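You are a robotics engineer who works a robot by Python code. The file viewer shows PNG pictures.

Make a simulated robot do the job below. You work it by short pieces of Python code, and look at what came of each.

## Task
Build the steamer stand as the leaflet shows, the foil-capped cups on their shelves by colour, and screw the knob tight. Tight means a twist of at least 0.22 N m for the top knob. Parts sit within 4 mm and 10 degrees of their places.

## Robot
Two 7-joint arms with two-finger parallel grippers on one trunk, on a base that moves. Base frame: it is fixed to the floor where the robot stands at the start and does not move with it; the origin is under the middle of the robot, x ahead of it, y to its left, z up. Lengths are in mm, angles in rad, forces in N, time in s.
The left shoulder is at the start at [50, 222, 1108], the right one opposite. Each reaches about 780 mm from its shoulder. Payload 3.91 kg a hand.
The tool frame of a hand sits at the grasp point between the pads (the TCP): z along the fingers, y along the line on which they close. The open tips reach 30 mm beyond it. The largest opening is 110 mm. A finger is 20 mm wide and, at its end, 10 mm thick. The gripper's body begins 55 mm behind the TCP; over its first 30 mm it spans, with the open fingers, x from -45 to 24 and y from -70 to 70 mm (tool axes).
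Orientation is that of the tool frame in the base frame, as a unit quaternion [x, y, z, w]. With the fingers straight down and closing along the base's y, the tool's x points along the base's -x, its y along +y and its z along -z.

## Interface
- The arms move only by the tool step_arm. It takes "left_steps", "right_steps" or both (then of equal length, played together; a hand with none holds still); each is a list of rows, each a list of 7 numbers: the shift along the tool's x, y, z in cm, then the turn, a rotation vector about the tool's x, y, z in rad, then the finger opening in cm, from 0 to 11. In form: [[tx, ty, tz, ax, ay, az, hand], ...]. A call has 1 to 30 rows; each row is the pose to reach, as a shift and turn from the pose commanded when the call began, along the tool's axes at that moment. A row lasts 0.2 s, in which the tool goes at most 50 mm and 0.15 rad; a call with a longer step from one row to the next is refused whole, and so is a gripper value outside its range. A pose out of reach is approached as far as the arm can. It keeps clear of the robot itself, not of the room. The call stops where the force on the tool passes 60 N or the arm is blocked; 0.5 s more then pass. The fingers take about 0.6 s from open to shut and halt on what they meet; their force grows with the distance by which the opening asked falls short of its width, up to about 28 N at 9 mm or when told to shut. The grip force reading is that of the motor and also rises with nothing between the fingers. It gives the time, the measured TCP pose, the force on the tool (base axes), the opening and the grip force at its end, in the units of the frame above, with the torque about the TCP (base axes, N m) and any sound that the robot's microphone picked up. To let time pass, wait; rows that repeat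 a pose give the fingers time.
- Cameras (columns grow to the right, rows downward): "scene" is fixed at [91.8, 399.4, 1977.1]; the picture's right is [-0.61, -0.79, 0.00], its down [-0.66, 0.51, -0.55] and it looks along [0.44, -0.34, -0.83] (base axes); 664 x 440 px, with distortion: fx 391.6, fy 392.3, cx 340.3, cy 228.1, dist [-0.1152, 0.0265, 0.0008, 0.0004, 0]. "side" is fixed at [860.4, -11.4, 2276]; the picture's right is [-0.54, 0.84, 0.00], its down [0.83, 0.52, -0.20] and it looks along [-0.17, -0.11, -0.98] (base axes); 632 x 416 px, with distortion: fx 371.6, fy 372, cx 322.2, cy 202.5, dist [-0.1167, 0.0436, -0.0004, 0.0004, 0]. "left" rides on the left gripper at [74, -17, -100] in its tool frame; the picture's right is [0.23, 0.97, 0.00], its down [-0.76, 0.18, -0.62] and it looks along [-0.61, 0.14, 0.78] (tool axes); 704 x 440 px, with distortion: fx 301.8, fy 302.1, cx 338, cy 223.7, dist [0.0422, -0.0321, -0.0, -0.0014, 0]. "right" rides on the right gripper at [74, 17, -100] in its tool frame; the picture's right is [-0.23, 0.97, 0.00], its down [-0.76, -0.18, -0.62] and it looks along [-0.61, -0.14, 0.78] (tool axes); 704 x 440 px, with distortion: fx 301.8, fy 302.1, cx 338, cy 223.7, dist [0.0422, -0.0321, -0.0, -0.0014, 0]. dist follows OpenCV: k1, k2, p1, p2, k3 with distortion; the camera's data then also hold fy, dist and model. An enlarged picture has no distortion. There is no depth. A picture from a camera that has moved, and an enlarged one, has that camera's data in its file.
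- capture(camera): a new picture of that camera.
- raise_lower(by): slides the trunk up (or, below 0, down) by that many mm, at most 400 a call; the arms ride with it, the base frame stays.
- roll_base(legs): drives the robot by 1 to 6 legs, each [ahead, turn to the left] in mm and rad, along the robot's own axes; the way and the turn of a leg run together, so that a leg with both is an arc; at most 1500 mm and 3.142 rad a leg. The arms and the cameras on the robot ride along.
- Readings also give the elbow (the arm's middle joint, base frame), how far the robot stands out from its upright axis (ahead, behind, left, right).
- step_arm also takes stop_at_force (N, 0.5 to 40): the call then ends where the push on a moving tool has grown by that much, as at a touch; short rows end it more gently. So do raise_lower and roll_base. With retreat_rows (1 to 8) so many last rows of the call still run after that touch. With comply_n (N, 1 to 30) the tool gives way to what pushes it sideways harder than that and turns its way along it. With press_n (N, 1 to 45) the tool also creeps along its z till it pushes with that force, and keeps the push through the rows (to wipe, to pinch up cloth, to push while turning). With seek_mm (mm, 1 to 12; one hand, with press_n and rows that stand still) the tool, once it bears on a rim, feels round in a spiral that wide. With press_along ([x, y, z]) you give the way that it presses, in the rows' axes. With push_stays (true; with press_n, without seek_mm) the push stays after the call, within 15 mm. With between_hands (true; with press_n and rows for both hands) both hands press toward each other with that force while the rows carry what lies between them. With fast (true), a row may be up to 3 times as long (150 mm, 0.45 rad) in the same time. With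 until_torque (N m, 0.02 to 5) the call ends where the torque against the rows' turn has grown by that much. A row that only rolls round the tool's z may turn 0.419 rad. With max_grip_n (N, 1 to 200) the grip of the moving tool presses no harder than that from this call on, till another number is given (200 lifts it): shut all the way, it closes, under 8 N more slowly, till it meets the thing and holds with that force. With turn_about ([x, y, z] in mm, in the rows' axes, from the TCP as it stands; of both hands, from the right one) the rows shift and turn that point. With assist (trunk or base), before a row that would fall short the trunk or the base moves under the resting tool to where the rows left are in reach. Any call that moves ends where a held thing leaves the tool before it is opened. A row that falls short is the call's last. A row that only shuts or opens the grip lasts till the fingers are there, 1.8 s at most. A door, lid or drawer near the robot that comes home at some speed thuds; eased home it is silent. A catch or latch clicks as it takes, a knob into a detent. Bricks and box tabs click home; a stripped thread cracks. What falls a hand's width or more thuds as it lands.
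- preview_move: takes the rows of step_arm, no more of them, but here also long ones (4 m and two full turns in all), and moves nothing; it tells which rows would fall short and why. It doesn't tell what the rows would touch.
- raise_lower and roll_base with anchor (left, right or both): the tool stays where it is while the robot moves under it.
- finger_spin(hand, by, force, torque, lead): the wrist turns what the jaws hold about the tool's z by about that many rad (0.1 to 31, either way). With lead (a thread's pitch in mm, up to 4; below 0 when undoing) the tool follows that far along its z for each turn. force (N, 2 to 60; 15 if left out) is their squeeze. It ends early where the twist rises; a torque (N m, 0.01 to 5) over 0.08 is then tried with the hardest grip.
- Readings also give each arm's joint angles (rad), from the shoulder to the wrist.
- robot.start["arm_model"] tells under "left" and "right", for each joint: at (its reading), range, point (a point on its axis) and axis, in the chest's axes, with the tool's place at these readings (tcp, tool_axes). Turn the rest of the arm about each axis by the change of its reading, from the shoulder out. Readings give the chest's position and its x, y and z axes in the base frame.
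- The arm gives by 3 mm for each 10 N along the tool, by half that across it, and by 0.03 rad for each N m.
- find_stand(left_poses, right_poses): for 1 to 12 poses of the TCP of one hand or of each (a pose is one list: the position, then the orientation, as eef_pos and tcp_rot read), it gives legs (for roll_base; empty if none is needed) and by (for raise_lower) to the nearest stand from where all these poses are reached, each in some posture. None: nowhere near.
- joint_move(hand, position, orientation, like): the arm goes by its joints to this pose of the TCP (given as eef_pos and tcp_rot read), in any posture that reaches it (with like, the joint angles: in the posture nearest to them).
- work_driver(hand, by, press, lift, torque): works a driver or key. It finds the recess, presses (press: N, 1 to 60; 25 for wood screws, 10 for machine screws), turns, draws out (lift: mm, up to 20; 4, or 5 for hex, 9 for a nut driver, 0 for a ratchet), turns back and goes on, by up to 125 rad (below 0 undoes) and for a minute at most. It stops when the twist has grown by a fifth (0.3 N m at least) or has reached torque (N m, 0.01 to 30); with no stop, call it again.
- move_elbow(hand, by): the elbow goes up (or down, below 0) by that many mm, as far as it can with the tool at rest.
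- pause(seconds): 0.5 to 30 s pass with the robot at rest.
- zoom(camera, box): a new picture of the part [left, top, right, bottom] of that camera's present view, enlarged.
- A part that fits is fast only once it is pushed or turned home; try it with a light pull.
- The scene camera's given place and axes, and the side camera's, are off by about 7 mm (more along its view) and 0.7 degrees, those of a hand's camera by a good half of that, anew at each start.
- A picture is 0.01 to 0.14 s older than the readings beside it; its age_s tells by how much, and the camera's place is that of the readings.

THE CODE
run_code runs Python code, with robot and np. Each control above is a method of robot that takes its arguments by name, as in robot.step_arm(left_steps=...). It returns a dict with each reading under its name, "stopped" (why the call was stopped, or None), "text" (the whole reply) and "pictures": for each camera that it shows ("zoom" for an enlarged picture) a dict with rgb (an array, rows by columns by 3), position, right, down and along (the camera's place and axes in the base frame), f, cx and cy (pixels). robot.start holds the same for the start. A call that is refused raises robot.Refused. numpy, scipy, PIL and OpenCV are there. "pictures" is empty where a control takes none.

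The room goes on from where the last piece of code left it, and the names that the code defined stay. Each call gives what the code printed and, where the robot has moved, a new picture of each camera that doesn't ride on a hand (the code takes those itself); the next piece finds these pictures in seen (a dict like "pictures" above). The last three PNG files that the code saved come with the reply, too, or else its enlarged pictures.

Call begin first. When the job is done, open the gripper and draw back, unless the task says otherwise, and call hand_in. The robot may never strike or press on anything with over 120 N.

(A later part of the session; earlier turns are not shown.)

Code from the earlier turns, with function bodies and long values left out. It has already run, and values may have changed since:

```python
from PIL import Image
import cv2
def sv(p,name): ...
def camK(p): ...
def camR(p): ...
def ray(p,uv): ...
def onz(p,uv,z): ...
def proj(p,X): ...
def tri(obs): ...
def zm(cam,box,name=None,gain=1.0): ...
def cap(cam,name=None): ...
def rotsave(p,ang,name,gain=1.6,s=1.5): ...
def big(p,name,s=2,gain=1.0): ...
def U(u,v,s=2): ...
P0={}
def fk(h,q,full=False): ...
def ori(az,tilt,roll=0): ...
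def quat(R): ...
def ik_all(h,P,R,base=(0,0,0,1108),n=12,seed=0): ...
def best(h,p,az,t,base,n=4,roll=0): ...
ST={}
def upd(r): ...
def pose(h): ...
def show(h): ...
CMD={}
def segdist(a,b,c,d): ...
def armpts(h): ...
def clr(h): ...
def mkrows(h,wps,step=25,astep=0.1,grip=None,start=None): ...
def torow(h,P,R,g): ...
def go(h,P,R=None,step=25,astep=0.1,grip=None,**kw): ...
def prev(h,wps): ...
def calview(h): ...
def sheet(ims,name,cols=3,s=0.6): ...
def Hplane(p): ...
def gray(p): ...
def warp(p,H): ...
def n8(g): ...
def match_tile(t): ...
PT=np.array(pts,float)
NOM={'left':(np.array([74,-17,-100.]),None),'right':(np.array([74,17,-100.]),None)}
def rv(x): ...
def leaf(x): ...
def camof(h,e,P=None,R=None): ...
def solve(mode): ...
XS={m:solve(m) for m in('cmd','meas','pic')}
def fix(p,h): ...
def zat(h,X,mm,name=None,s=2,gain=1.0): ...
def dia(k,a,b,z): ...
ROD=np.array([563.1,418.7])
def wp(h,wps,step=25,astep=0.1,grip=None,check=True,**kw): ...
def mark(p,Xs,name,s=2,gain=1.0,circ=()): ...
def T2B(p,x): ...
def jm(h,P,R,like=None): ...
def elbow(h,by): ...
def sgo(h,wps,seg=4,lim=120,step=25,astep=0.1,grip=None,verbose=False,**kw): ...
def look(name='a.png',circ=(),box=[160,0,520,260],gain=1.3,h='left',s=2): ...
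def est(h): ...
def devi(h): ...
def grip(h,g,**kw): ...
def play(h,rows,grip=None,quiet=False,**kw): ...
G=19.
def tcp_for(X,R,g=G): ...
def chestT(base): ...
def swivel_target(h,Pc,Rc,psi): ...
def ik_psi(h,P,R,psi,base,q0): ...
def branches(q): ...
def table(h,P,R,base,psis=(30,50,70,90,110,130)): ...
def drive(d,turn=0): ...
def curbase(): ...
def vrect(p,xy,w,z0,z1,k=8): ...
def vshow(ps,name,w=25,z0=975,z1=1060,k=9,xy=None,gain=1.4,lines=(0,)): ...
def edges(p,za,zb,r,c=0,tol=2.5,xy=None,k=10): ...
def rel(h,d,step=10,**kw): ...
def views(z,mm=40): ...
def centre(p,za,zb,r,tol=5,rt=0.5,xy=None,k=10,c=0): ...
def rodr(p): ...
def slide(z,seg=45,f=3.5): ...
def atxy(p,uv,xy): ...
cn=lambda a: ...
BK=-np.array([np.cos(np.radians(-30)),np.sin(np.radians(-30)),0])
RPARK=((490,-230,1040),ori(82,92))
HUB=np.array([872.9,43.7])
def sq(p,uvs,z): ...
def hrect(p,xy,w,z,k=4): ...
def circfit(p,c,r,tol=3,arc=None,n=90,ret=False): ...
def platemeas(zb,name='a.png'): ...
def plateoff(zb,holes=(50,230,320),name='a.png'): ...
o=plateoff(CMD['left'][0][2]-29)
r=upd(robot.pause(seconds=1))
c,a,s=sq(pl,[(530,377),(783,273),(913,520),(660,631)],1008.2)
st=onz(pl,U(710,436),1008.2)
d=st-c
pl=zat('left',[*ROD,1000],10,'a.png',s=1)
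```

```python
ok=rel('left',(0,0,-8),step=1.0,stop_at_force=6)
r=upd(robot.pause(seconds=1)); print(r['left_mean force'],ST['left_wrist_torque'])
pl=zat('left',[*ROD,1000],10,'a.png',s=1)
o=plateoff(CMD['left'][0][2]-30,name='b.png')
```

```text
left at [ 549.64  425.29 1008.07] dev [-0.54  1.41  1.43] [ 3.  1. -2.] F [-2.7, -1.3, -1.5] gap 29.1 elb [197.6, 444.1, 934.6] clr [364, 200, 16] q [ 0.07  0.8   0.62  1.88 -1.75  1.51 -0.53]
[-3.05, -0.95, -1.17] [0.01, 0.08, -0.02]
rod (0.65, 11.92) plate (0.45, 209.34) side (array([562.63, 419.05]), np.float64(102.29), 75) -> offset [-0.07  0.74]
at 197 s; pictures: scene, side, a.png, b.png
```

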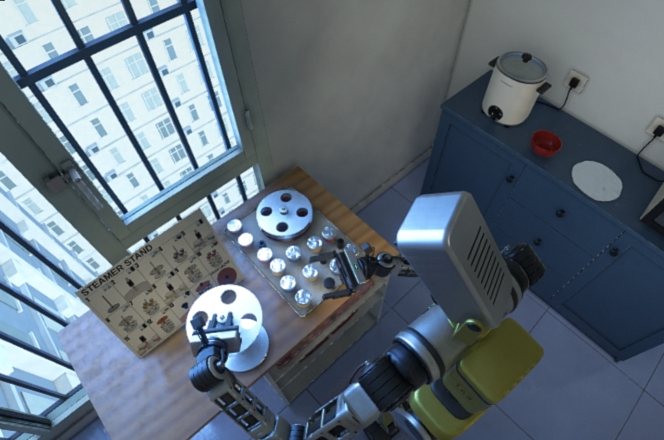

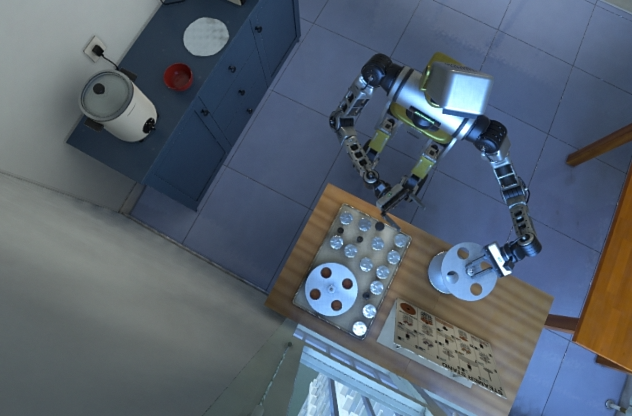

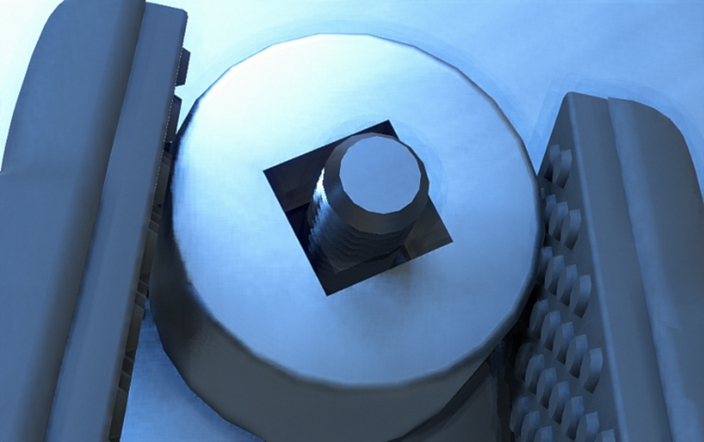

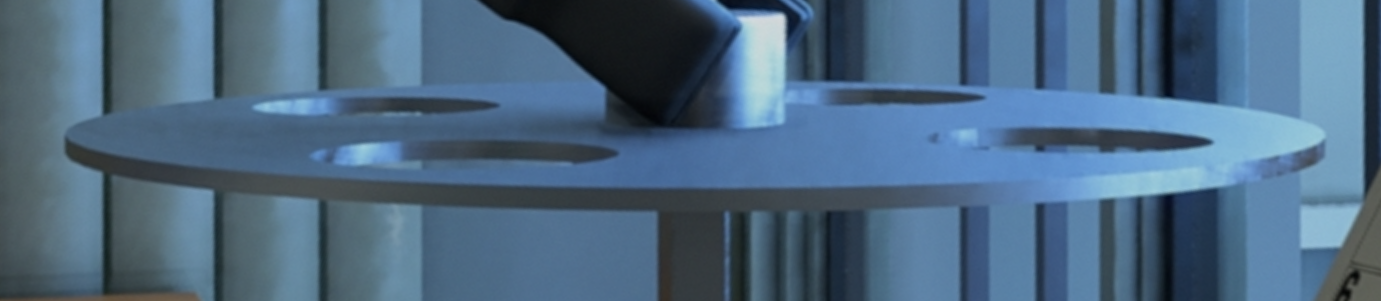

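```python
def meanF(h='left'):
    r=upd(robot.pause(seconds=0.5)); return np.array(r[h+'_mean force'])
def guide(z,seg=16,f=6,gain=0.16,step=3):
    n=0
    Fm=meanF()
    while CMD['left'][0][2]>z+0.01:
        sh=np.clip(Fm[:2]*gain,-0.8,0.8)*(np.abs(Fm[:2])>0.5)
        P=CMD['left'][0].copy(); P[:2]+=sh; P1=P.copy(); P1[2]-=1; P[2]=max(z,P[2]-seg)
        ok=play('left',mkrows('left',[(P1,CMD['left'][1]),(P,CMD['left'][1])],step=step),quiet=True,stop_at_force=f)
        Fm=meanF(); print(CMD['left'][0],Fm,ST['left_wrist_torque'])
        if not ok:
            n+=1
            if n>=3: return False
        else: n=0
    return True
# plate bottom is about 30 mm under the TCP; spacer top 801.5
guide(838)
```

```text
[549.17 425.15 992.07] [ 0.19  0.47 -2.  ] [0.05, 0.05, 0.01]
[549.17 425.15 976.07] [-0.78  3.55 -1.07] [0.05, 0.01, 0.03]
[549.04 425.72 960.07] [-4.49 -0.09 -0.82] [-0.02, 0.07, -0.02]
[548.33 425.72 944.07] [-0.11 -0.25 -2.35] [-0.03, 0.04, 0.0]
[548.33 425.72 928.07] [ 0.25 -0.24 -2.35] [0.06, 0.0, -0.01]
[548.33 425.72 912.07] [-0.03 -0.02 -2.9 ] [0.02, 0.0, 0.05]
[548.33 425.72 896.07] [-0.05  0.33 -2.57] [0.03, 0.02, -0.01]
[548.33 425.72 880.07] [ 2.01  0.17 -1.97] [0.03, -0.04, 0.05]
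[548.65 425.72 864.07] [-0.19  0.31 -2.62] [0.05, 0.0, -0.01]
[548.65 425.72 848.07] [ 0.04  0.09 -2.14] [0.06, 0.04, 0.02]
[548.65 425.72 838.  ] [-0.2   0.34 -2.57] [0.01, 0.02, -0.01]
at 220 s; pictures: scene, side
```

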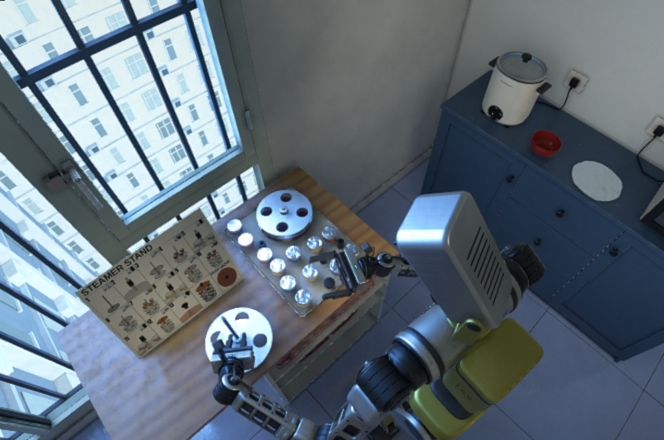

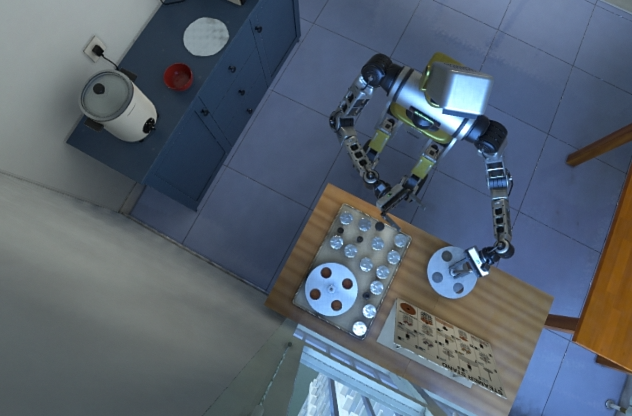

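```python
ok=rel('left',(0,0,-14),step=1.2,stop_at_force=6)
print(meanF())
grip('left',4.8)
rel('left',BK*10+[0,0,6],step=5); rel('left',BK*35+[0,0,30],step=8)
pd=zat('side',[*ROD,805],25); pc=zat('scene',[*ROD,805],25); pr=zat('right',[*ROD,805],125)
HA=[50,140,230,320]
def hole(a,z): return np.r_[ROD+66*np.array([np.cos(np.radians(a)),np.sin(np.radians(a))]),z]
for p_ in (pd,pc,pr): print(p_['h'],circfit(p_,[*ROD,804.5],102),[circfit(p_,hole(a,804.5),22) for a in HA])
mark(pd,[],'a.png',circ=[(hole(a,804.5),22) for a in HA]+[((*ROD,804.5),102)],s=1); mark(pr,[],'b.png',circ=[(hole(a,804.5),22) for a in HA]+[((*ROD,804.5),102)],s=1)
```

```text
touch in row 10 at [548.59 426.55 831.09] cmd [548.65 425.72 831.09] F [0.3, -0.4, 0.4] T [-0.01, 0.0, -0.01] []
[-0.07  0.43  0.18]
gap 48.2 gf 0.1 F [-0.2, 0.2, 0.4] T [-0.03, -0.01, 0.02]
left at [539.99 430.72 837.09] dev [-0.09 -0.22  0.21] [ 2. -0. -2.] F [-0.1, 0.0, -0.8] gap 48.2 elb [151.9, 382.6, 883.4] clr [411, 181, 26] q [-0.13  0.54  0.58  1.69 -1.83  1.26 -0.96]
left at [509.68 448.22 867.09] dev [-0.08  0.18  0.01] [ 2. -0. -2.] F [0.1, -0.3, 0.6] gap 48.2 elb [134.3, 395.9, 891.8] clr [427, 216, 61] q [-0.21  0.57  0.7   1.77 -1.75  1.34 -0.93]
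side (array([562.91, 418.14]), np.float64(102.25), 86) [(array([605.5 , 468.58]), np.float64(21.85), 90), (array([512.56, 460.63]), np.float64(21.61), 73), (array([520.39, 367.72]), np.float64(21.69), 90), (array([613.32, 375.52]), np.float64(21.9), 90)]
scene (array([562.78, 418.06]), np.float64(102.32), 76) [(array([605.51, 468.49]), np.float64(21.94), 80), (array([512.66, 460.7 ]), np.float64(21.62), 55), (array([520.26, 367.65]), np.float64(21.77), 90), (array([613.25, 375.36]), np.float64(21.89), 85)]
right (array([564.36, 418.71]), np.float64(102.14), 71) [(array([606.86, 468.89]), np.float64(21.73), 90), (array([513.81, 461.02]), np.float64(21.8), 90), (array([521.41, 367.69]), np.float64(22.12), 50), (array([614.45, 375.68]), np.float64(21.91), 80)]
at 227 s; pictures: scene, side, a.png, b.png
```

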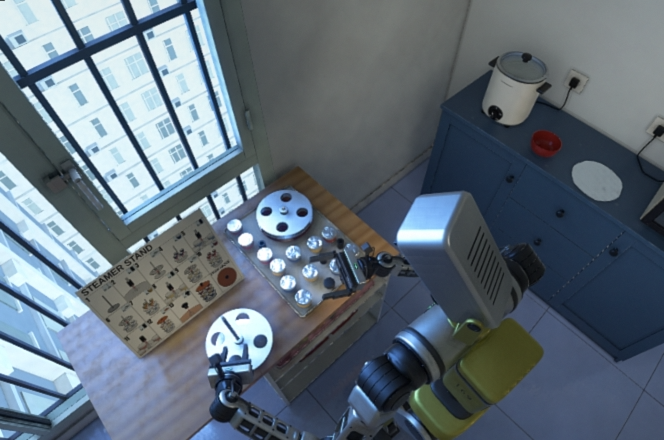

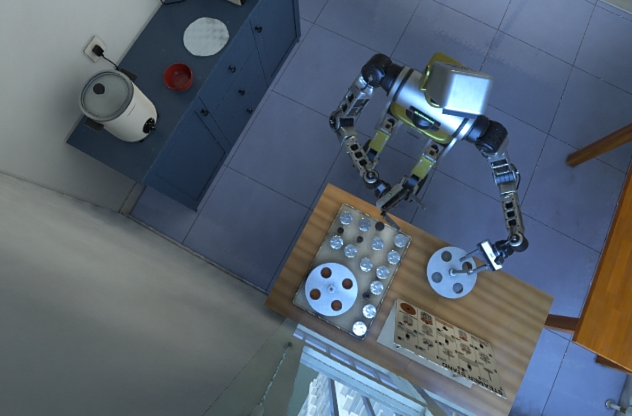

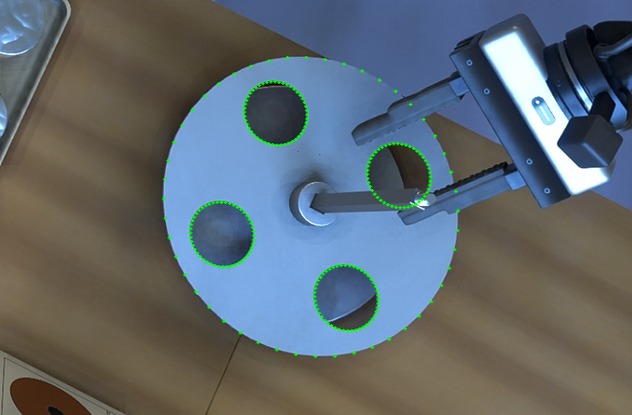

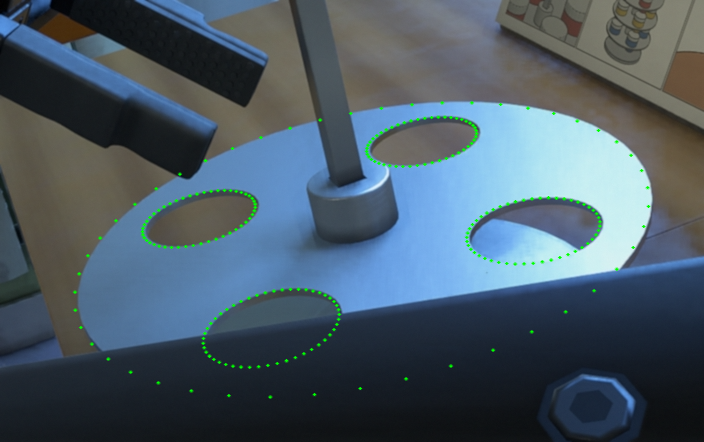

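```python
ROD=np.array([563.0,418.3]); SIDE_ROD=-0.25
wp('right',[((500,-60,1010),ori(76,100)),RPARK])
ims=[]
for k in('B1','B2','knob'):
    p=zat('right',P0[k]-[0,0,20],35); im,e=vrect(p,P0[k][:2],35,730,830,6); im=np.clip(im*1.4,0,255).astype('uint8').copy()
    for z in range(740,830,10): y=(830-z)*6; im[y,:12]=(255,255,0); cv2.putText(im,str(z),(14,y+4),0,0.4,(255,255,0),1)
    ims.append(im); print(p['position'])
Image.fromarray(np.hstack(ims)).save('a.png'); cap('right','b.png')
```

```text
right at [ 490. -230. 1040.] dev [ 3.3 -3.   4. ] [-5. -3.  3.] F [-0.6, -0.8, -0.1] gap 110.1 elb [190.1, -492.9, 1016.0] clr [765, 845, 656] q [ 0.08  1.16 -0.11  1.88 -0.41  1.11 -1.48]
[ 502.82 -341.21 1113.67]
[ 502.82 -341.21 1113.67]
[ 502.82 -341.21 1113.67]
at 230 s; pictures: scene, side, a.png, b.png
```

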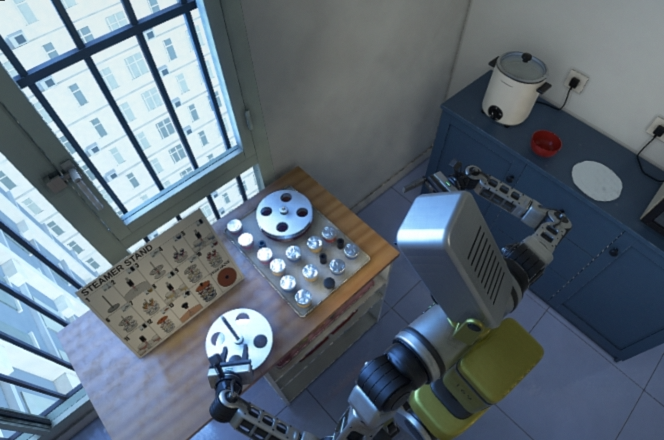

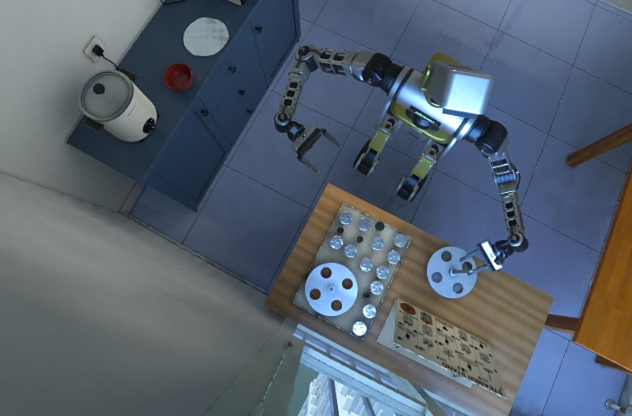

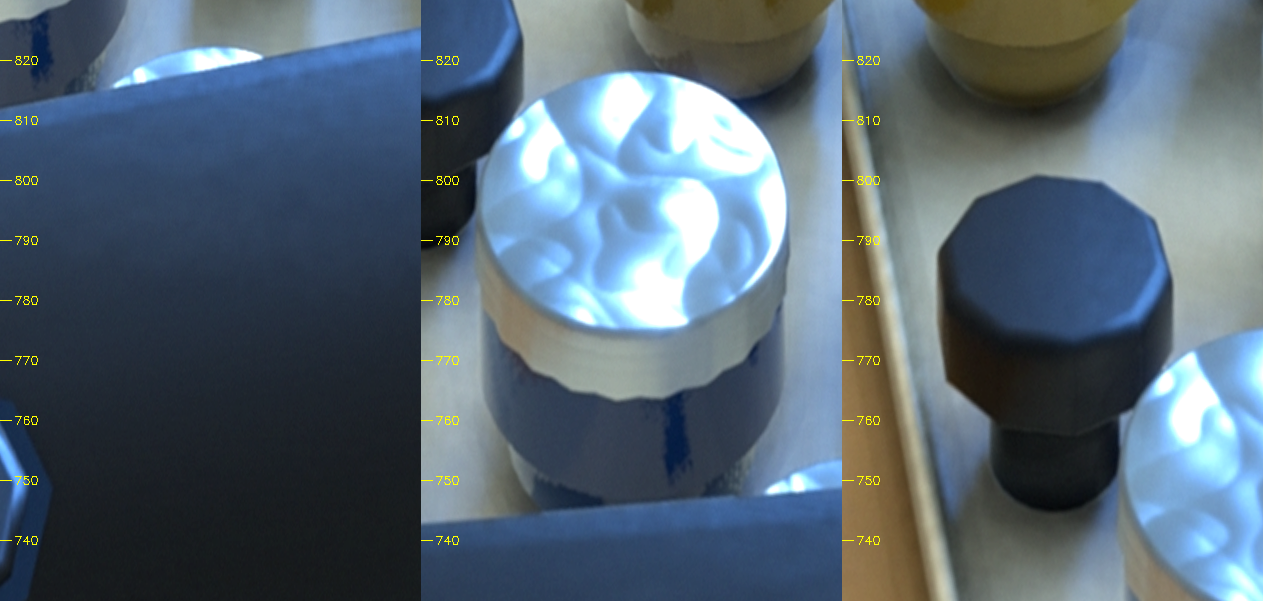

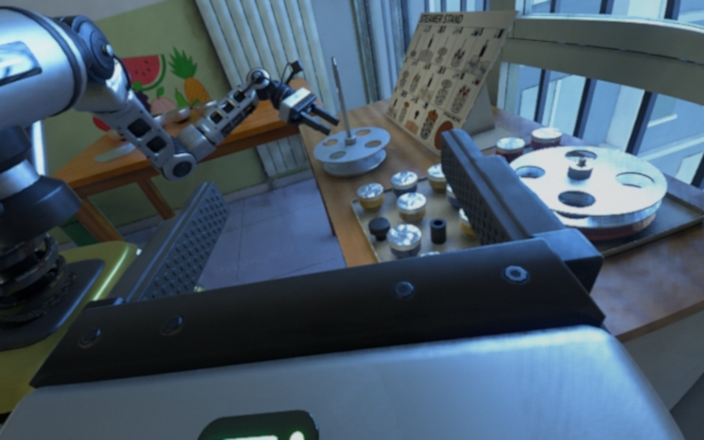

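```python
TRAY={k:(P0[k][:2].copy(),25.8) for k in P0 if k[0] in 'BYR'}
TRAY.update({k:(P0[k][:2].copy(),13) for k in('sp1','sp3','sp4')}); TRAY['knob']=(P0['knob'][:2].copy(),19.5); TRAY['stack']=(HUB.copy(),102)
def foot(k,az,inner=29.5,s=(-24,16)):
    f=np.array([np.cos(np.radians(az)),np.sin(np.radians(az))]); l=np.array([f[1],-f[0]]); m=(99,None)
    pts_=[TRAY[k][0]+f*a+l*sg*b for sg in(-1,1) for a in np.linspace(*s,12) for b in (inner,inner+(15 if a<-4 else 10.5))]
    for j,(c,r) in TRAY.items():
        if j!=k:
            d=np.min(np.linalg.norm(np.array(pts_)-c,axis=1))-r
            if d<m[0]: m=(d,j)
    return m
for k in('B4','B2','B1','B3'):
    print(k,[(az,round(foot(k,az)[0]),foot(k,az)[1]) for az in range(-80,61,10)])
b=curbase(); print(b)
for a,az in((50,-65),(140,-40),(230,5),(320,72)):
    R=ori(az,40); print(a,az); table('left',tcp_for(hole(a,830),R),R,b,psis=(50,70,90))
```

```text
B4 [(-80, 3, 'Y3'), (-70, 2, 'Y3'), (-60, -2, 'Y3'), (-50, -3, 'Y3'), (-40, 1, 'Y3'), (-30, 7, 'Y3'), (-20, 15, 'Y3'), (-10, 14, 'Y2'), (0, 13, 'Y2'), (10, 9, 'Y2'), (20, 7, 'Y2'), (30, 9, 'Y2'), (40, 12, 'Y4'), (50, 6, 'Y3'), (60, 0, 'Y3')]
B2 [(-80, 5, 'sp3'), (-70, 9, 'sp3'), (-60, 8, 'sp3'), (-50, 7, 'sp3'), (-40, 11, 'sp3'), (-30, 11, 'knob'), (-20, 3, 'knob'), (-10, -4, 'knob'), (0, -6, 'knob'), (10, -2, 'knob'), (20, 0, 'knob'), (30, 2, 'knob'), (40, 2, 'B1'), (50, 2, 'knob'), (60, 4, 'knob')]
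B1 [(-80, 0, 'sp1'), (-70, 0, 'sp1'), (-60, -1, 'sp1'), (-50, 2, 'sp1'), (-40, 8, 'sp1'), (-30, 7, 'B2'), (-20, 3, 'B2'), (-10, 3, 'B2'), (0, 6, 'B2'), (10, 8, 'B2'), (20, 11, 'B2'), (30, 10, 'B2'), (40, 10, 'B2'), (50, 11, 'sp1'), (60, 4, 'sp1')]
B3 [(-80, 24, 'Y2'), (-70, 21, 'Y2'), (-60, 16, 'Y4'), (-50, 11, 'Y4'), (-40, 3, 'Y4'), (-30, -3, 'Y4'), (-20, -5, 'Y4'), (-10, -2, 'Y4'), (0, 1, 'Y4'), (10, 3, 'Y4'), (20, 4, 'Y4'), (30, 3, 'Y4'), (40, 5, 'Y4'), (50, 9, 'Y4'), (60, 15, 'Y4')]
(113.9, 0.8, -0.009499714223807954, 1136.4)
50 -65
    50 elb [294. 454. 999.] A [ 0.64  0.91 -0.2 ] B [-2.5   2.23  2.95] q4 0.84 w+ [-1.61  1.59 -1.56]
    70 elb [ 288.  472. 1028.] A [ 0.73  1.04 -0.6 ] B [-2.41  2.1   2.55] q4 0.84 w+ [-1.29  1.44 -1.58]
    90 elb [ 290.  483. 1062.] A [ 0.96  1.13 -1.12] B [-2.18  2.01  2.02] q4 0.84 w+ [-0.96  1.31 -1.64]
140 -40
    50 elb [143. 447. 941.] A [-0.21  0.82  0.53] B [ 2.93  2.33 -2.61] q4 1.63 w+ [-1.73  1.4  -0.99]
    70 elb [128. 484. 997.] A [-0.41  1.04  0.44] B [ 2.73  2.11 -2.7 ] q4 1.63 w+ [-1.49  1.14 -0.98]
    90 elb [ 132.  509. 1061.] A [-0.67  1.26  0.44] B [ 2.47  1.88 -2.7 ] q4 1.63 w+ [-1.22  0.89 -1.05]
230 5
    50 elb [114. 418. 917.] A [-0.33  0.7   0.23] B [ 2.82  2.44 -2.91] q4 2.22 w+ [-2.61  1.22  0.37]
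    70 elb [124. 475. 983.] A [-0.41  1.    0.13] B [ 2.73  2.14 -3.01] q4 2.22 w+ [-2.59  1.06  0.67]
    90 elb [ 153.  510. 1059.] A [-0.46  1.31  0.01] B [ 2.68  1.83 -3.13] q4 2.22 w+ [-2.63  0.89  1.  ]
320 72
    50 elb [323. 385. 941.] A [ 0.61  0.62 -0.62] B [-2.54  2.52  2.52] q4 1.62 w+ [-3.03  1.89  1.61]
    70 elb [341. 420. 997.] A [ 0.85  0.79 -1.03] B [-2.3   2.35  2.12] q4 1.62 w+ [-2.72  1.82  1.87]
    90 elb [ 363.  434. 1061.] A [ 1.2   0.86 -1.53] B [-1.94  2.28  1.61] q4 1.62 w+ [-2.44  1.68  2.09]
at 230 s; pictures: none, as the robot has not moved
```

```python
def boxpts(x,y,z,d=8):
    ax=[np.linspace(a,b,max(2,int(np.ceil((b-a)/d))+1)) for a,b in(x,y,z)]
    Pn=np.stack(np.meshgrid(*ax,indexing='ij'),-1); m=np.ones(Pn.shape[:3],bool); m[1:-1,1:-1,1:-1]=False
    return Pn[m]
def handpts(gap,h='left'):
    g=gap/2; o={}
    o['finger']=np.vstack([boxpts((-10,10),sorted((s*g,s*(g+10.5))),(0,30),5) for s in(-1,1)]+[boxpts((-11,11),sorted((s*g,s*(g+15))),(-55,2),6) for s in(-1,1)])
    o['body']=np.vstack([boxpts((-25,25),(-66,66),(-105,-55)),boxpts((-50,-20),(-20,20),(-95,-58))])
    a=np.linspace(0,2*np.pi,24,endpoint=False)
    o['wrist']=np.vstack([np.c_[r*np.cos(a),r*np.sin(a),a*0+z] for z,r in((-115,45),(-135,45),(-160,55),(-190,65),(-220,55))])
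    M=NOM[h][1]; o['cam']=NOM[h][0]+boxpts((-17,17),(-17,17),(-32,3))@M
    return o
STAND=[('rod',7,750,1008),('base',85,750,765.5),('shelf1',102,801.5,804.5),('hub1',15,765,822.5)]
PLACED={}
TOP={'sp':790,'kn':788,'st':825}
def obstacles(skip=()):
    ob=[(n,ROD,r,a,b) for n,r,a,b in STAND]
    ob+=[(k,c,r,750,TOP.get(k[:2],798)) for k,(c,r) in TRAY.items()]
    ob+=[(k,v[:2],25.8,v[2]-20,v[2]+28) for k,v in PLACED.items()]
    return [o for o in ob if o[0] not in skip]
Xl=leaf(XS['meas'][:11]); lc=Xl.mean(0); ln=np.linalg.svd(Xl-lc)[2][2]; ln*=-np.sign(ln[0])
LU=np.cross([0,0,1],ln); LU/=np.linalg.norm(LU); LU*=np.sign(LU[1])
_A=np.linalg.lstsq(np.c_[PT,np.ones(len(PT))],Xl,rcond=None)[0]; LC=np.array([[38,46,1],[873,45,1],[876,638,1],[45,643,1]])@_A; print(LC)
def hclear(P,R,gap,skip=(),held=None,h='left'):
    res=(999,None,None); hp=handpts(gap,h)
    parts={k:P+v@R.T for k,v in hp.items()}
    if held is not None:
        r,z0,z1=held; a=np.linspace(0,2*np.pi,32,endpoint=False); c=P+R[:,2]*G
        parts['held']=np.vstack([c+np.c_[rr*np.cos(a),rr*np.sin(a),a*0+z] for z in(z0,(z0+z1)/2,z1) for rr in(r,r/2)])
    for k,X in parts.items():
        ds=[('table',np.where(X[:,0]>465,X[:,2]-750,999))]
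        for n,c,r,a,b in obstacles(skip):
            dr=np.linalg.norm(X[:,:2]-c,axis=1)-r; dz=np.maximum(a-X[:,2],X[:,2]-b)
            ds.append((n,np.where((dr>0)&(dz>0),np.hypot(dr,dz),np.maximum(dr,dz))))
        u=(X-lc)@LU; ul=(LC-lc)@LU
        ds.append(('leaflet',np.max([(X-lc)@ln,ul.min()-u,u-ul.max(),X[:,2]-LC[:,2].max()],axis=0)))
        for n,d in ds:
            if d.min()<res[0]: res=(round(float(d.min()),1),k,n)
    return res
def pathclear(h,wps,gap=None,skip=(),held=None,start=None):
    gap=ST[h+'_finger_gap'] if gap is None else gap
    rows=mkrows(h,[(np.array(p,float),R) for p,R in wps],10,0.06,start=start)
    return min(((hclear(P,R,gap,skip,held,h),P.round()) for P,R in rows),key=lambda a:a[0][0])
def gp(X,az,t): R=ori(az,t); return tcp_for(X,R),R
CT=40
for a,az in((50,-65),(140,-40),(230,5),(320,62)):
    print(a,pathclear('left',[gp(hole(a,830),az,CT)],62,skip=('shelf1',),start=gp(hole(a,1050),az,CT)))
w=[gp((490,400,900),-28,45),gp((520,290,900),-20,CT),gp((*TRAY['B4'][0],850),-15,CT)]
print(pathclear('left',w,60),pathclear('left',[gp((*TRAY['B4'][0],788),-15,CT)],60,skip=('B4',),start=w[-1])); print(prev('left',w))
```

```text
[[ 871.77  720.72 1017.87]
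 [ 909.55  302.75 1015.52]
 [ 759.63  289.94  754.38]
 [ 721.02  705.83  754.95]]
50 ((9.3, 'finger', 'hub1'), array([600., 480., 845.]))
140 ((45.2, 'finger', 'hub1'), array([503., 469., 845.]))
230 ((18.2, 'finger', 'hub1'), array([508., 367., 845.]))
320 ((8.5, 'finger', 'hub1'), array([608., 365., 845.]))
((28.5, 'finger', 'rod'), array([496., 430., 887.])) ((14.2, 'finger', 'Y3'), array([622., 192., 803.]))
every row is in reach
at 230 s; pictures: scene, side
```

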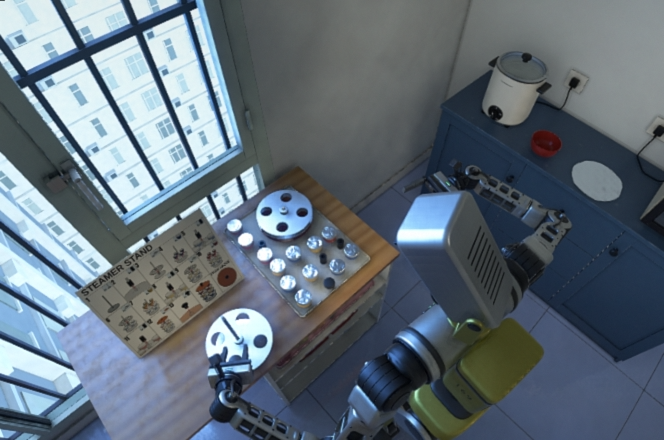

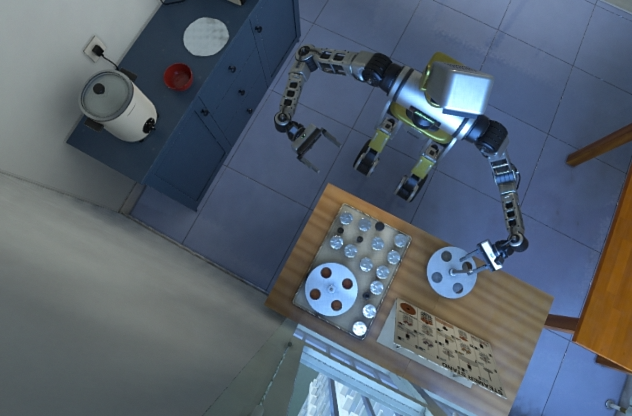

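```python
def armclear(h='left'):
    s,e,w,t=armpts(h); X=np.vstack([s+(e-s)*np.linspace(0,1,12)[:,None],e+(w-e)*np.linspace(0,1,16)[:,None]]); res=(999,None)
    ds=[('table',np.hypot(np.maximum(0,465-X[:,0]),X[:,2]-750))]
    for n,c,r,a,b in obstacles():
        dr=np.linalg.norm(X[:,:2]-c,axis=1)-r; dz=np.maximum(a-X[:,2],X[:,2]-b)
        ds.append((n,np.hypot(np.maximum(dr,0),np.maximum(dz,0))))
    u=(X-lc)@LU; ul=(LC-lc)@LU
    ds.append(('leaflet',np.max([(X-lc)@ln,ul.min()-u,u-ul.max(),X[:,2]-LC[:,2].max()],axis=0)))
    n,d=min(ds,key=lambda a:a[1].min()); return round(float(d.min())),n
def sgo(h,wps,seg=5,lim=100,step=22,astep=0.1,grip=None,verbose=False,held=None,skip=(),minc=8,**kw):
    wps=[(np.array(p,float),R) for p,R in wps]
    t=prev(h,wps)
    if 'every row is in reach' not in t: print('PREVIEW:',t); return False
    gap=ST[h+'_finger_gap']
    for g in {gap,gap if grip is None else grip*10}:
        pc=pathclear(h,wps,g,skip,held)
        if pc[0][0]<minc: print('PATH TOO CLOSE',pc); return False
    rows=mkrows(h,wps,step,astep); mn=(999,None)
    for i in range(0,len(rows),seg):
        last=i+seg>=len(rows)
        if not play(h,rows[i:i+seg],grip,quiet=not(last or verbose),**kw): return False
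        c=armclear(h); mn=min(mn,c,key=lambda a:a[0])
        if c[0]<lim:
            print('arm near',c,ST[h+'_elbow']); elbow(h,40)
            if armclear(h)[0]<lim-15: print('halt',armclear(h)); return False
    print('  hand clr',pc[0],'arm clr',mn); return True
CUPZ=797.5
def cupfit(c,z,name=None,mm=40):
    p=zat('left',[*c[:2],z],mm)
    d=np.array(c[:2])-p['position'][:2]; a0=np.degrees(np.arctan2(d[1],d[0]))
    f=circfit(p,[*c[:2],z],25.5,tol=3.5)
    if name: mark(p,[],name,s=1,circ=[((*f[0],z),f[1])])
    return p,f
sgo('left',w,grip=6.0)
p,f=cupfit(TRAY['B4'][0],CUPZ,'a.png'); print(f,TRAY['B4'])
```

```text
left at [622.4  192.23 864.55] dev [-1.1   0.27 -1.65] [ 0.  0. -3.] F [0.3, -0.4, -0.8] gap 60.1 elb [270.7, 328.5, 873.7] clr [307, 202, 203] q [ 0.3   0.38 -0.26  1.96 -2.75  1.42  0.16]
  hand clr (28.5, 'finger', 'rod') arm clr (177, 'rod')
(array([634.13, 189.52]), np.float64(25.4), 56) (array([634.2 , 189.07]), 25.8)
at 235 s; pictures: scene, side, a.png
```

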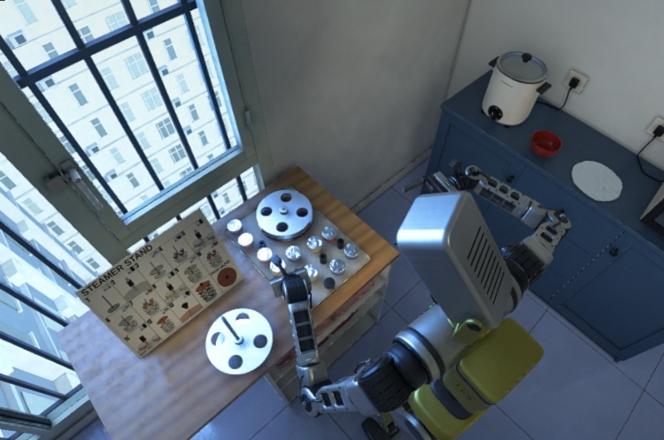

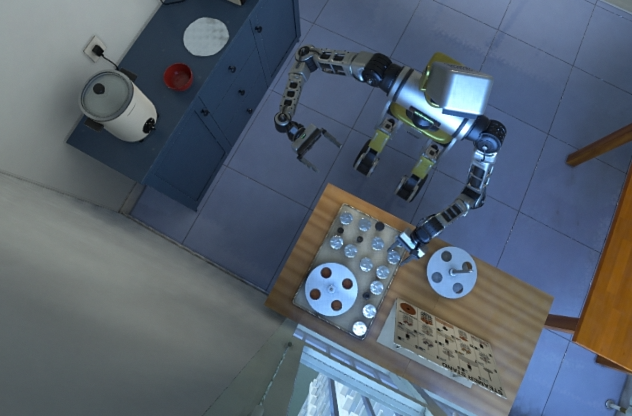

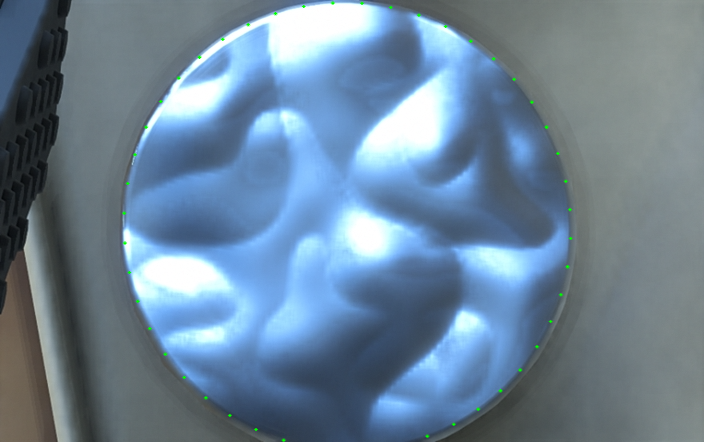

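```python
elbow('left',80)
GZ=789.
def pickcup(k,name='a.png'):
    p,f=cupfit(TRAY[k][0],CUPZ,mm=45); off=np.r_[f[0],GZ]-T2B(p,[0,0,G]); print('cup',f,'off',off)
    if np.linalg.norm(f[0]-TRAY[k][0])>3.5 or f[2]<35: print('unsure'); mark(p,[],name,s=1,circ=[((*f[0],CUPZ),f[1])]); return False
    tgt=CMD['left'][0]+off; R=CMD['left'][1]
    pc=pathclear('left',[(tgt,R)],skip=(k,)); print(pc)
    if pc[0][0]<3: return False
    if not go('left',tgt+[0,0,28],step=12,quiet=True): return False
    p,f=cupfit(TRAY[k][0],CUPZ,mm=45); off=np.r_[f[0],GZ]-T2B(p,[0,0,G]); print('cup',f,'off',off)
    if np.linalg.norm(off[:2])>3.5: print('unsure'); return False
    if not go('left',CMD['left'][0]+off*[.7,.7,1],step=5,stop_at_force=4): return False
    grip('left',0,max_grip_n=10)
    if not 45<ST['left_finger_gap']<53: print('bad grip'); return False
    z0=est('left')[0][2]
    if not rel('left',(0,0,15),step=4,stop_at_force=5,quiet=True): return False
    rel('left',(0,0,55),step=12,quiet=True); print('weight',meanF())
    global HELD
    p=zat('left',T2B(fix(cap('left'),'left'),[0,0,G])+[0,0,8],50); g=T2B(p,[0,0,G])
    f=circfit(p,g+[0,0,CUPZ-GZ],25.5,tol=3.5); HELD=p['R'].T@(np.r_[f[0],g[2]]-p['P']); print('held',f[1:],HELD)
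    mark(p,[],name,s=1,circ=[((*f[0],g[2]+CUPZ-GZ),f[1])]); del TRAY[k]; return True
pickcup('B4')
g=T2B(fix(cap('left'),'left'),HELD); p=zat('right',g-[0,0,15],35); vshow([p],'b.png',w=40,z0=g[2]-60,z1=g[2]+30,k=6,xy=g[:2],lines=(-22,0,22))
```

```text
elbow None [292.7, 415.7, 946.6] [266, 183, 203] [ 0.53  0.75 -0.69  1.96 -2.57  1.22  0.56] [-1.    0.47 -1.65]
cup (array([635.33, 189.63]), np.float64(25.33), 68) off [  1.02  -0.13 -59.2 ]
((16.8, 'finger', 'Y3'), array([623., 192., 805.]))
cup (array([634.82, 189.84]), np.float64(25.34), 70) off [ -0.37   0.03 -28.12]
left at [623.16 192.13 805.23] dev [ 0.14 -1.43 -2.23] [ 2. -2. -2.] F [-0.7, 0.1, -0.1] gap 60.1 elb [281.2, 405.7, 928.3] clr [281, 188, 204] q [ 0.44  0.71 -0.73  1.84 -2.66  1.07  0.54]
gap 51.0 gf 8.4 F [0.4, -0.4, 0.7] T [0.03, -0.02, 0.02]
weight [ 0.09  0.33 -1.02]
held (np.float64(25.76), 90) [-0.51 -0.15 18.57]
at 243 s; pictures: scene, side, a.png, b.png
```

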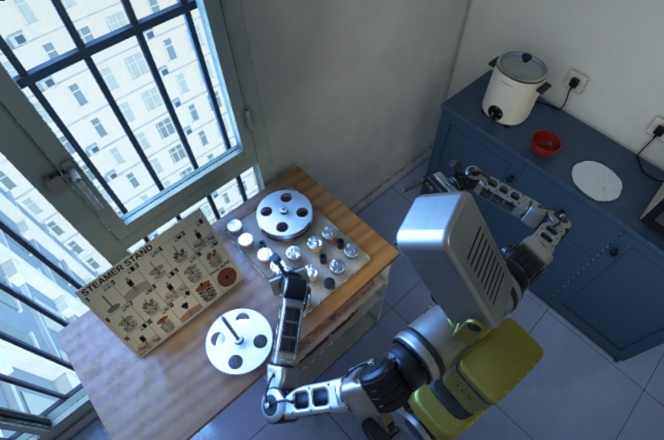

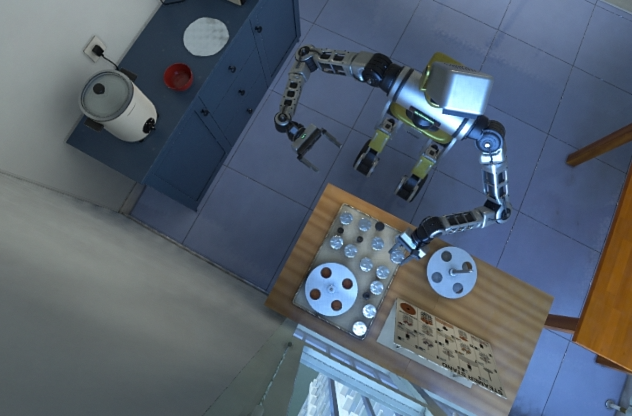

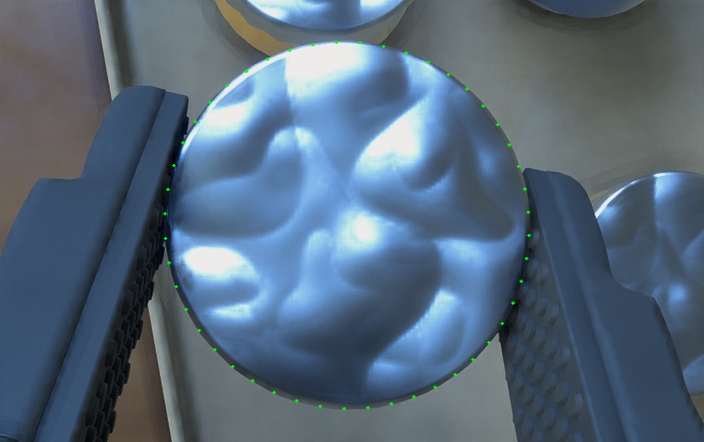

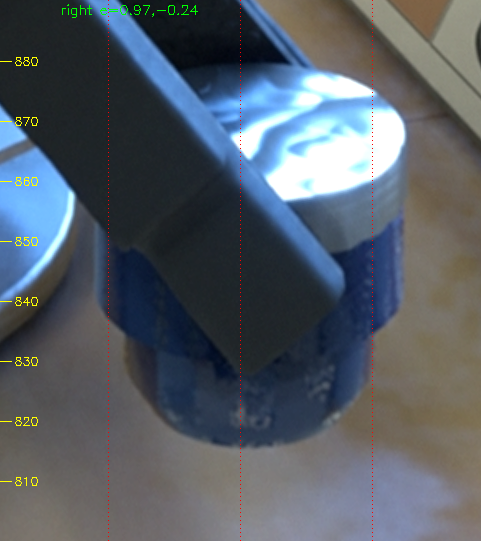

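```python
CUPH=(25.8,-35,9)
def holes(z):
    out={}
    pd=zat('side',[*ROD,z],25)
    return pd
HOLE={50:np.array([605.5,468.6]),140:np.array([512.6,460.7]),230:np.array([520.4,367.7]),320:np.array([613.3,375.5])}
SH=804.5
def cpose(xy,z,az): 
    R=ori(az,CT); return np.r_[xy,z]-R@HELD,R
w=[cpose((640,270),885,30),cpose(HOLE[320],875,62)]
sgo('left',w,held=CUPH,seg=4,verbose=True)
```

```text
left at [626.62 228.11 887.39] dev [-0.02  3.19 -1.19] [-3. -1.  0.] F [0.1, -0.7, -0.9] gap 51.0 elb [304.9, 402.3, 939.5] clr [257, 188, 196] q [ 0.55  0.69 -0.63  1.98 -2.76  1.49  0.86]
left at [630.08 264.1  899.55] dev [0.02 1.7  0.65] [ 5.  2. -1.] F [0.4, -0.4, -1.3] gap 51.0 elb [336.2, 407.5, 974.3] clr [231, 177, 168] q [ 0.73  0.72 -0.8   1.91 -2.8   1.7   1.24]
left at [615.37 331.53 892.89] dev [2.23 2.17 1.21] [-0.  0. -0.] F [0.1, 0.4, -0.7] gap 51.0 elb [332.7, 433.4, 1012.7] clr [232, 148, 101] q [ 0.87  0.87 -0.99  1.84 -2.69  1.76  1.6 ]
left at [608.01 365.24 889.55] dev [ 0.49  0.76 -2.75] [ 2.  2. -2.] F [0.6, 0.1, -1.4] gap 51.0 elb [334.0, 447.4, 1031.4] clr [233, 130, 69] q [ 0.96  0.93 -1.1   1.78 -2.6   1.78  1.77]
  hand clr (21.7, 'finger', 'rod') arm clr (125, 'rod')
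at 248 s; pictures: scene, side
```

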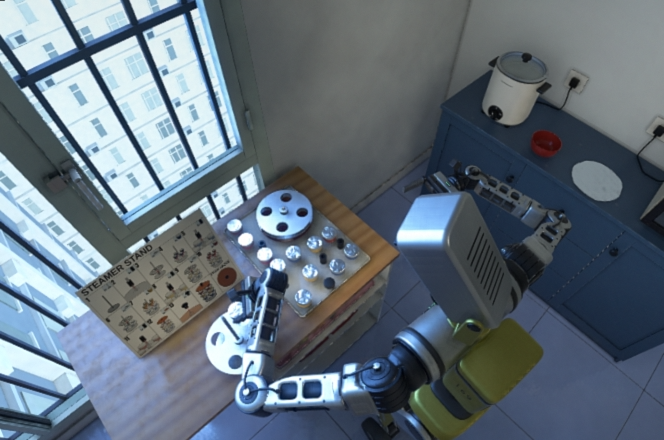

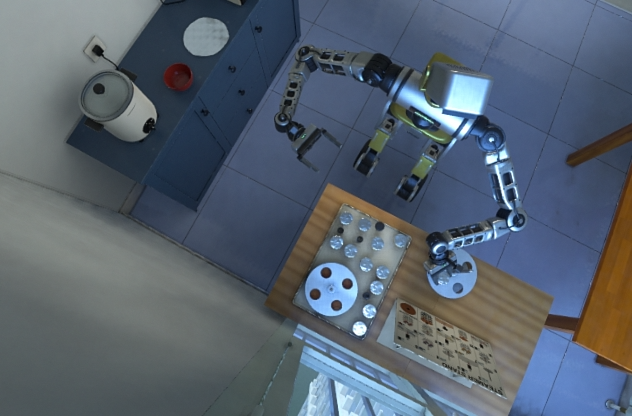

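```python
CEN=np.array([562.9,418.1])
def shelfoff(a,name=None,filled=()):
    p=fix(zm('left',[100,0,600,300]),'left'); ds=[]; circ=[]
    f=circfit(p,[*CEN,SH],102,tol=3,n=240); circ.append(((*f[0],SH),f[1])); txt=[('rim',(f[0]-CEN).round(2).tolist(),f[1],f[2])]
    if f[2]>=45: ds.append((f[0]-CEN,f[2]/3))
    for b,c in HOLE.items():
        if b==a or b in filled: continue
        f=circfit(p,[*c,SH],21.9,tol=3); txt.append((b,(f[0]-c).round(2).tolist(),f[1],f[2]))
        if f[2]>=55 and abs(f[1]-21.9)<0.5: ds.append((f[0]-c,f[2])); circ.append(((*f[0],SH),f[1]))
    d=sum(x*w for x,w in ds)/sum(w for x,w in ds) if ds else np.zeros(2)
    if np.linalg.norm(d)>2.5: d=np.zeros(2)
    g=T2B(p,HELD); o=HOLE[a]+d-g[:2]; print(txt,'shelf shift',d,'-> move',o,'gz',round(g[2],1))
    if name: mark(p,[],name,s=1.5,circ=circ+[((*g[:2],g[2]+CUPZ-GZ),25.6)])
    return o
go('left',cpose(HOLE[320],SH+42,62)[0],step=10)
o=shelfoff(320,'a.png')
```

```text
left at [608.01 365.24 861.05] dev [ 0.29  0.96 -0.85] [-0.  1. -2.] F [-0.2, -0.3, -1.3] gap 51.0 elb [332.3, 447.8, 1030.6] clr [232, 129, 70] q [ 0.97  0.92 -1.2   1.74 -2.61  1.71  1.83]
[('rim', [-0.43, 0.68], np.float64(102.05), 68), (50, [-0.55, 0.6], np.float64(22.01), 90), (140, [-0.71, 0.53], np.float64(21.87), 17), (230, [0.03, 0.91], np.float64(21.38), 42)] shelf shift [-0.52  0.62] -> move [-0.91  0.3 ] gz 845.7
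at 249 s; pictures: scene, side, a.png
```

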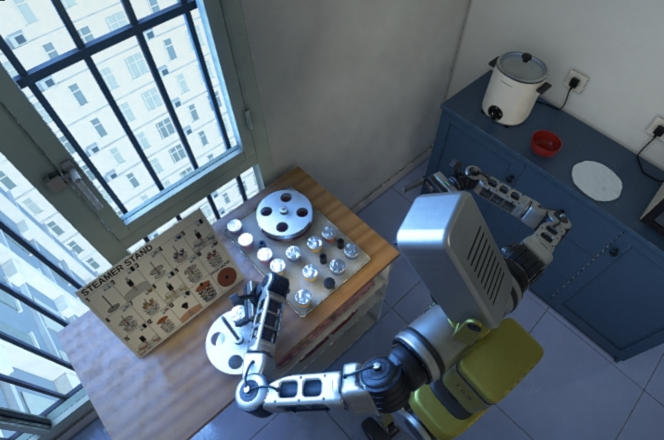

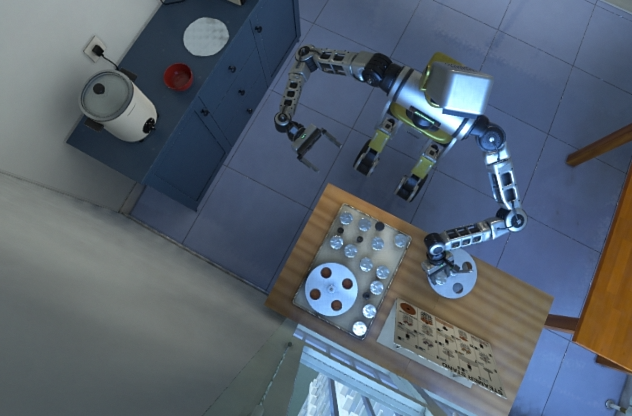

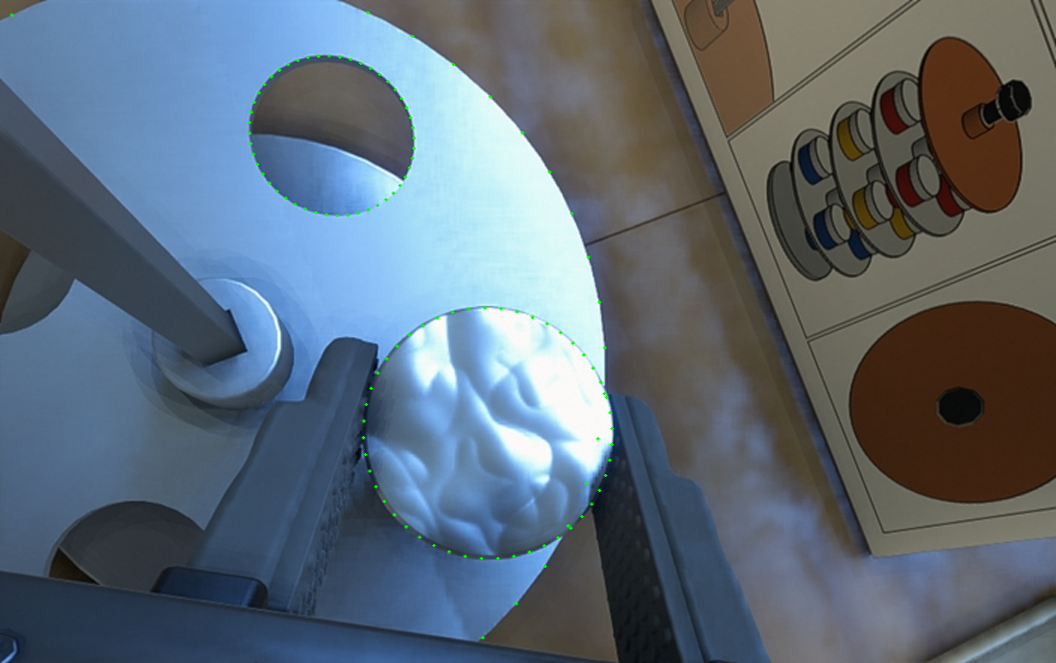

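```python
def gz(): 
    P,R=est('left'); return (P+R@HELD)[2]
rel('left',(o[0]*.8,o[1]*.8,-2),quiet=True)
ok=rel('left',(0,0,-28),step=1.5,stop_at_force=2.5); print(ok,gz()-SH,meanF())
p=look(s=1,gain=1,box=[100,0,600,300])
```

```text
touch in row 19 at [606.18 364.68 836.38] cmd [607.29 365.48 836.38] F [0.6, 0.3, -0.9] T [0.03, 0.02, 0.0] []
False 17.322600915721296 [0.15 0.04 0.41]
at 254 s; pictures: scene, side, a.png
```

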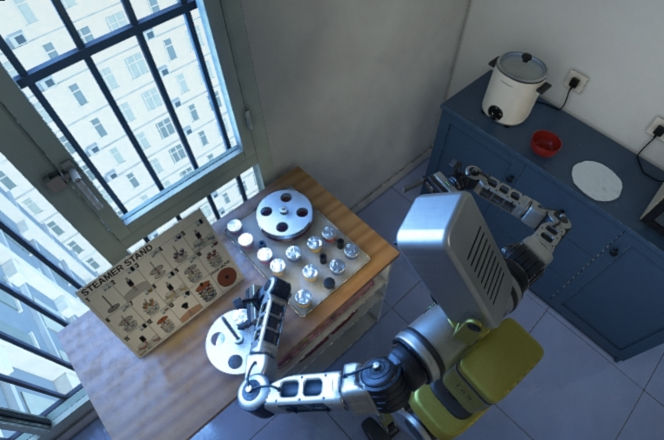

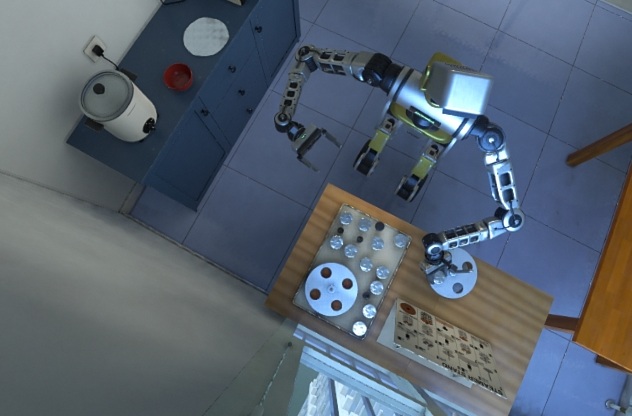

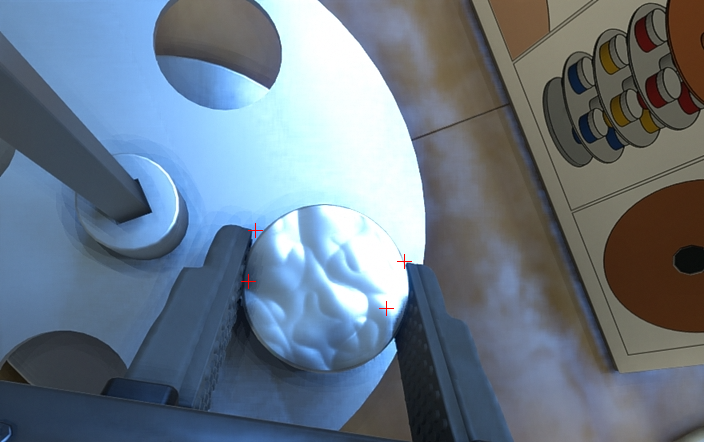

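```python
def release(k,a):
    grip('left',5.9); PLACED[k]=np.r_[HOLE[a],SH]
    return rel('left',(0,0,45),step=8,quiet=True)
release('B4',320)
GZ=790.5
w=[gp((640,270,885),30,CT),gp((680,180,875),-20,CT),gp((*TRAY['B3'][0],850),-62,CT)]
if sgo('left',w,grip=6.0): print(pickcup('B3'))
p=zat('right',[*HOLE[320],SH],70,'b.png',s=1,gain=1.3)
```

```text
gap 58.9 gf 0.1 F [0.0, -0.2, 0.3] T [-0.01, -0.02, 0.02]
left at [711.41 120.87 864.55] dev [-2.81  0.53 -3.25] [ 2.  1. -4.] F [-0.2, -0.5, -1.3] gap 60.1 elb [404.1, 373.1, 1035.2] clr [167, 119, 209] q [ 1.14  0.6  -1.26  1.22 -1.51  0.91 -0.65]
  hand clr (21.1, 'finger', 'B4') arm clr (113, 'rod')
cup (array([716.74, 109.71]), np.float64(25.56), 69) off [  1.91  -1.3  -56.56]
((19.6, 'finger', 'Y4'), array([713., 120., 808.]))
cup (array([716.94, 110.15]), np.float64(25.44), 69) off [ -0.81   1.07 -27.82]
left at [712.75 120.32 808.17] dev [-0.05  1.38 -1.87] [ 2.  1. -2.] F [0.4, -0.6, -0.4] gap 60.1 elb [399.1, 353.9, 1010.8] clr [173, 128, 211] q [ 1.06  0.53 -1.26  1.08 -1.5   0.84 -0.78]
gap 50.7 gf 8.3 F [0.2, -0.9, 0.2] T [-0.02, -0.03, 0.01]
weight [-0.04 -0.03 -1.06]
held (np.float64(25.03), 40) [ 0.62 -2.72 19.52]
True
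at 270 s; pictures: scene, side, a.png, b.png
```

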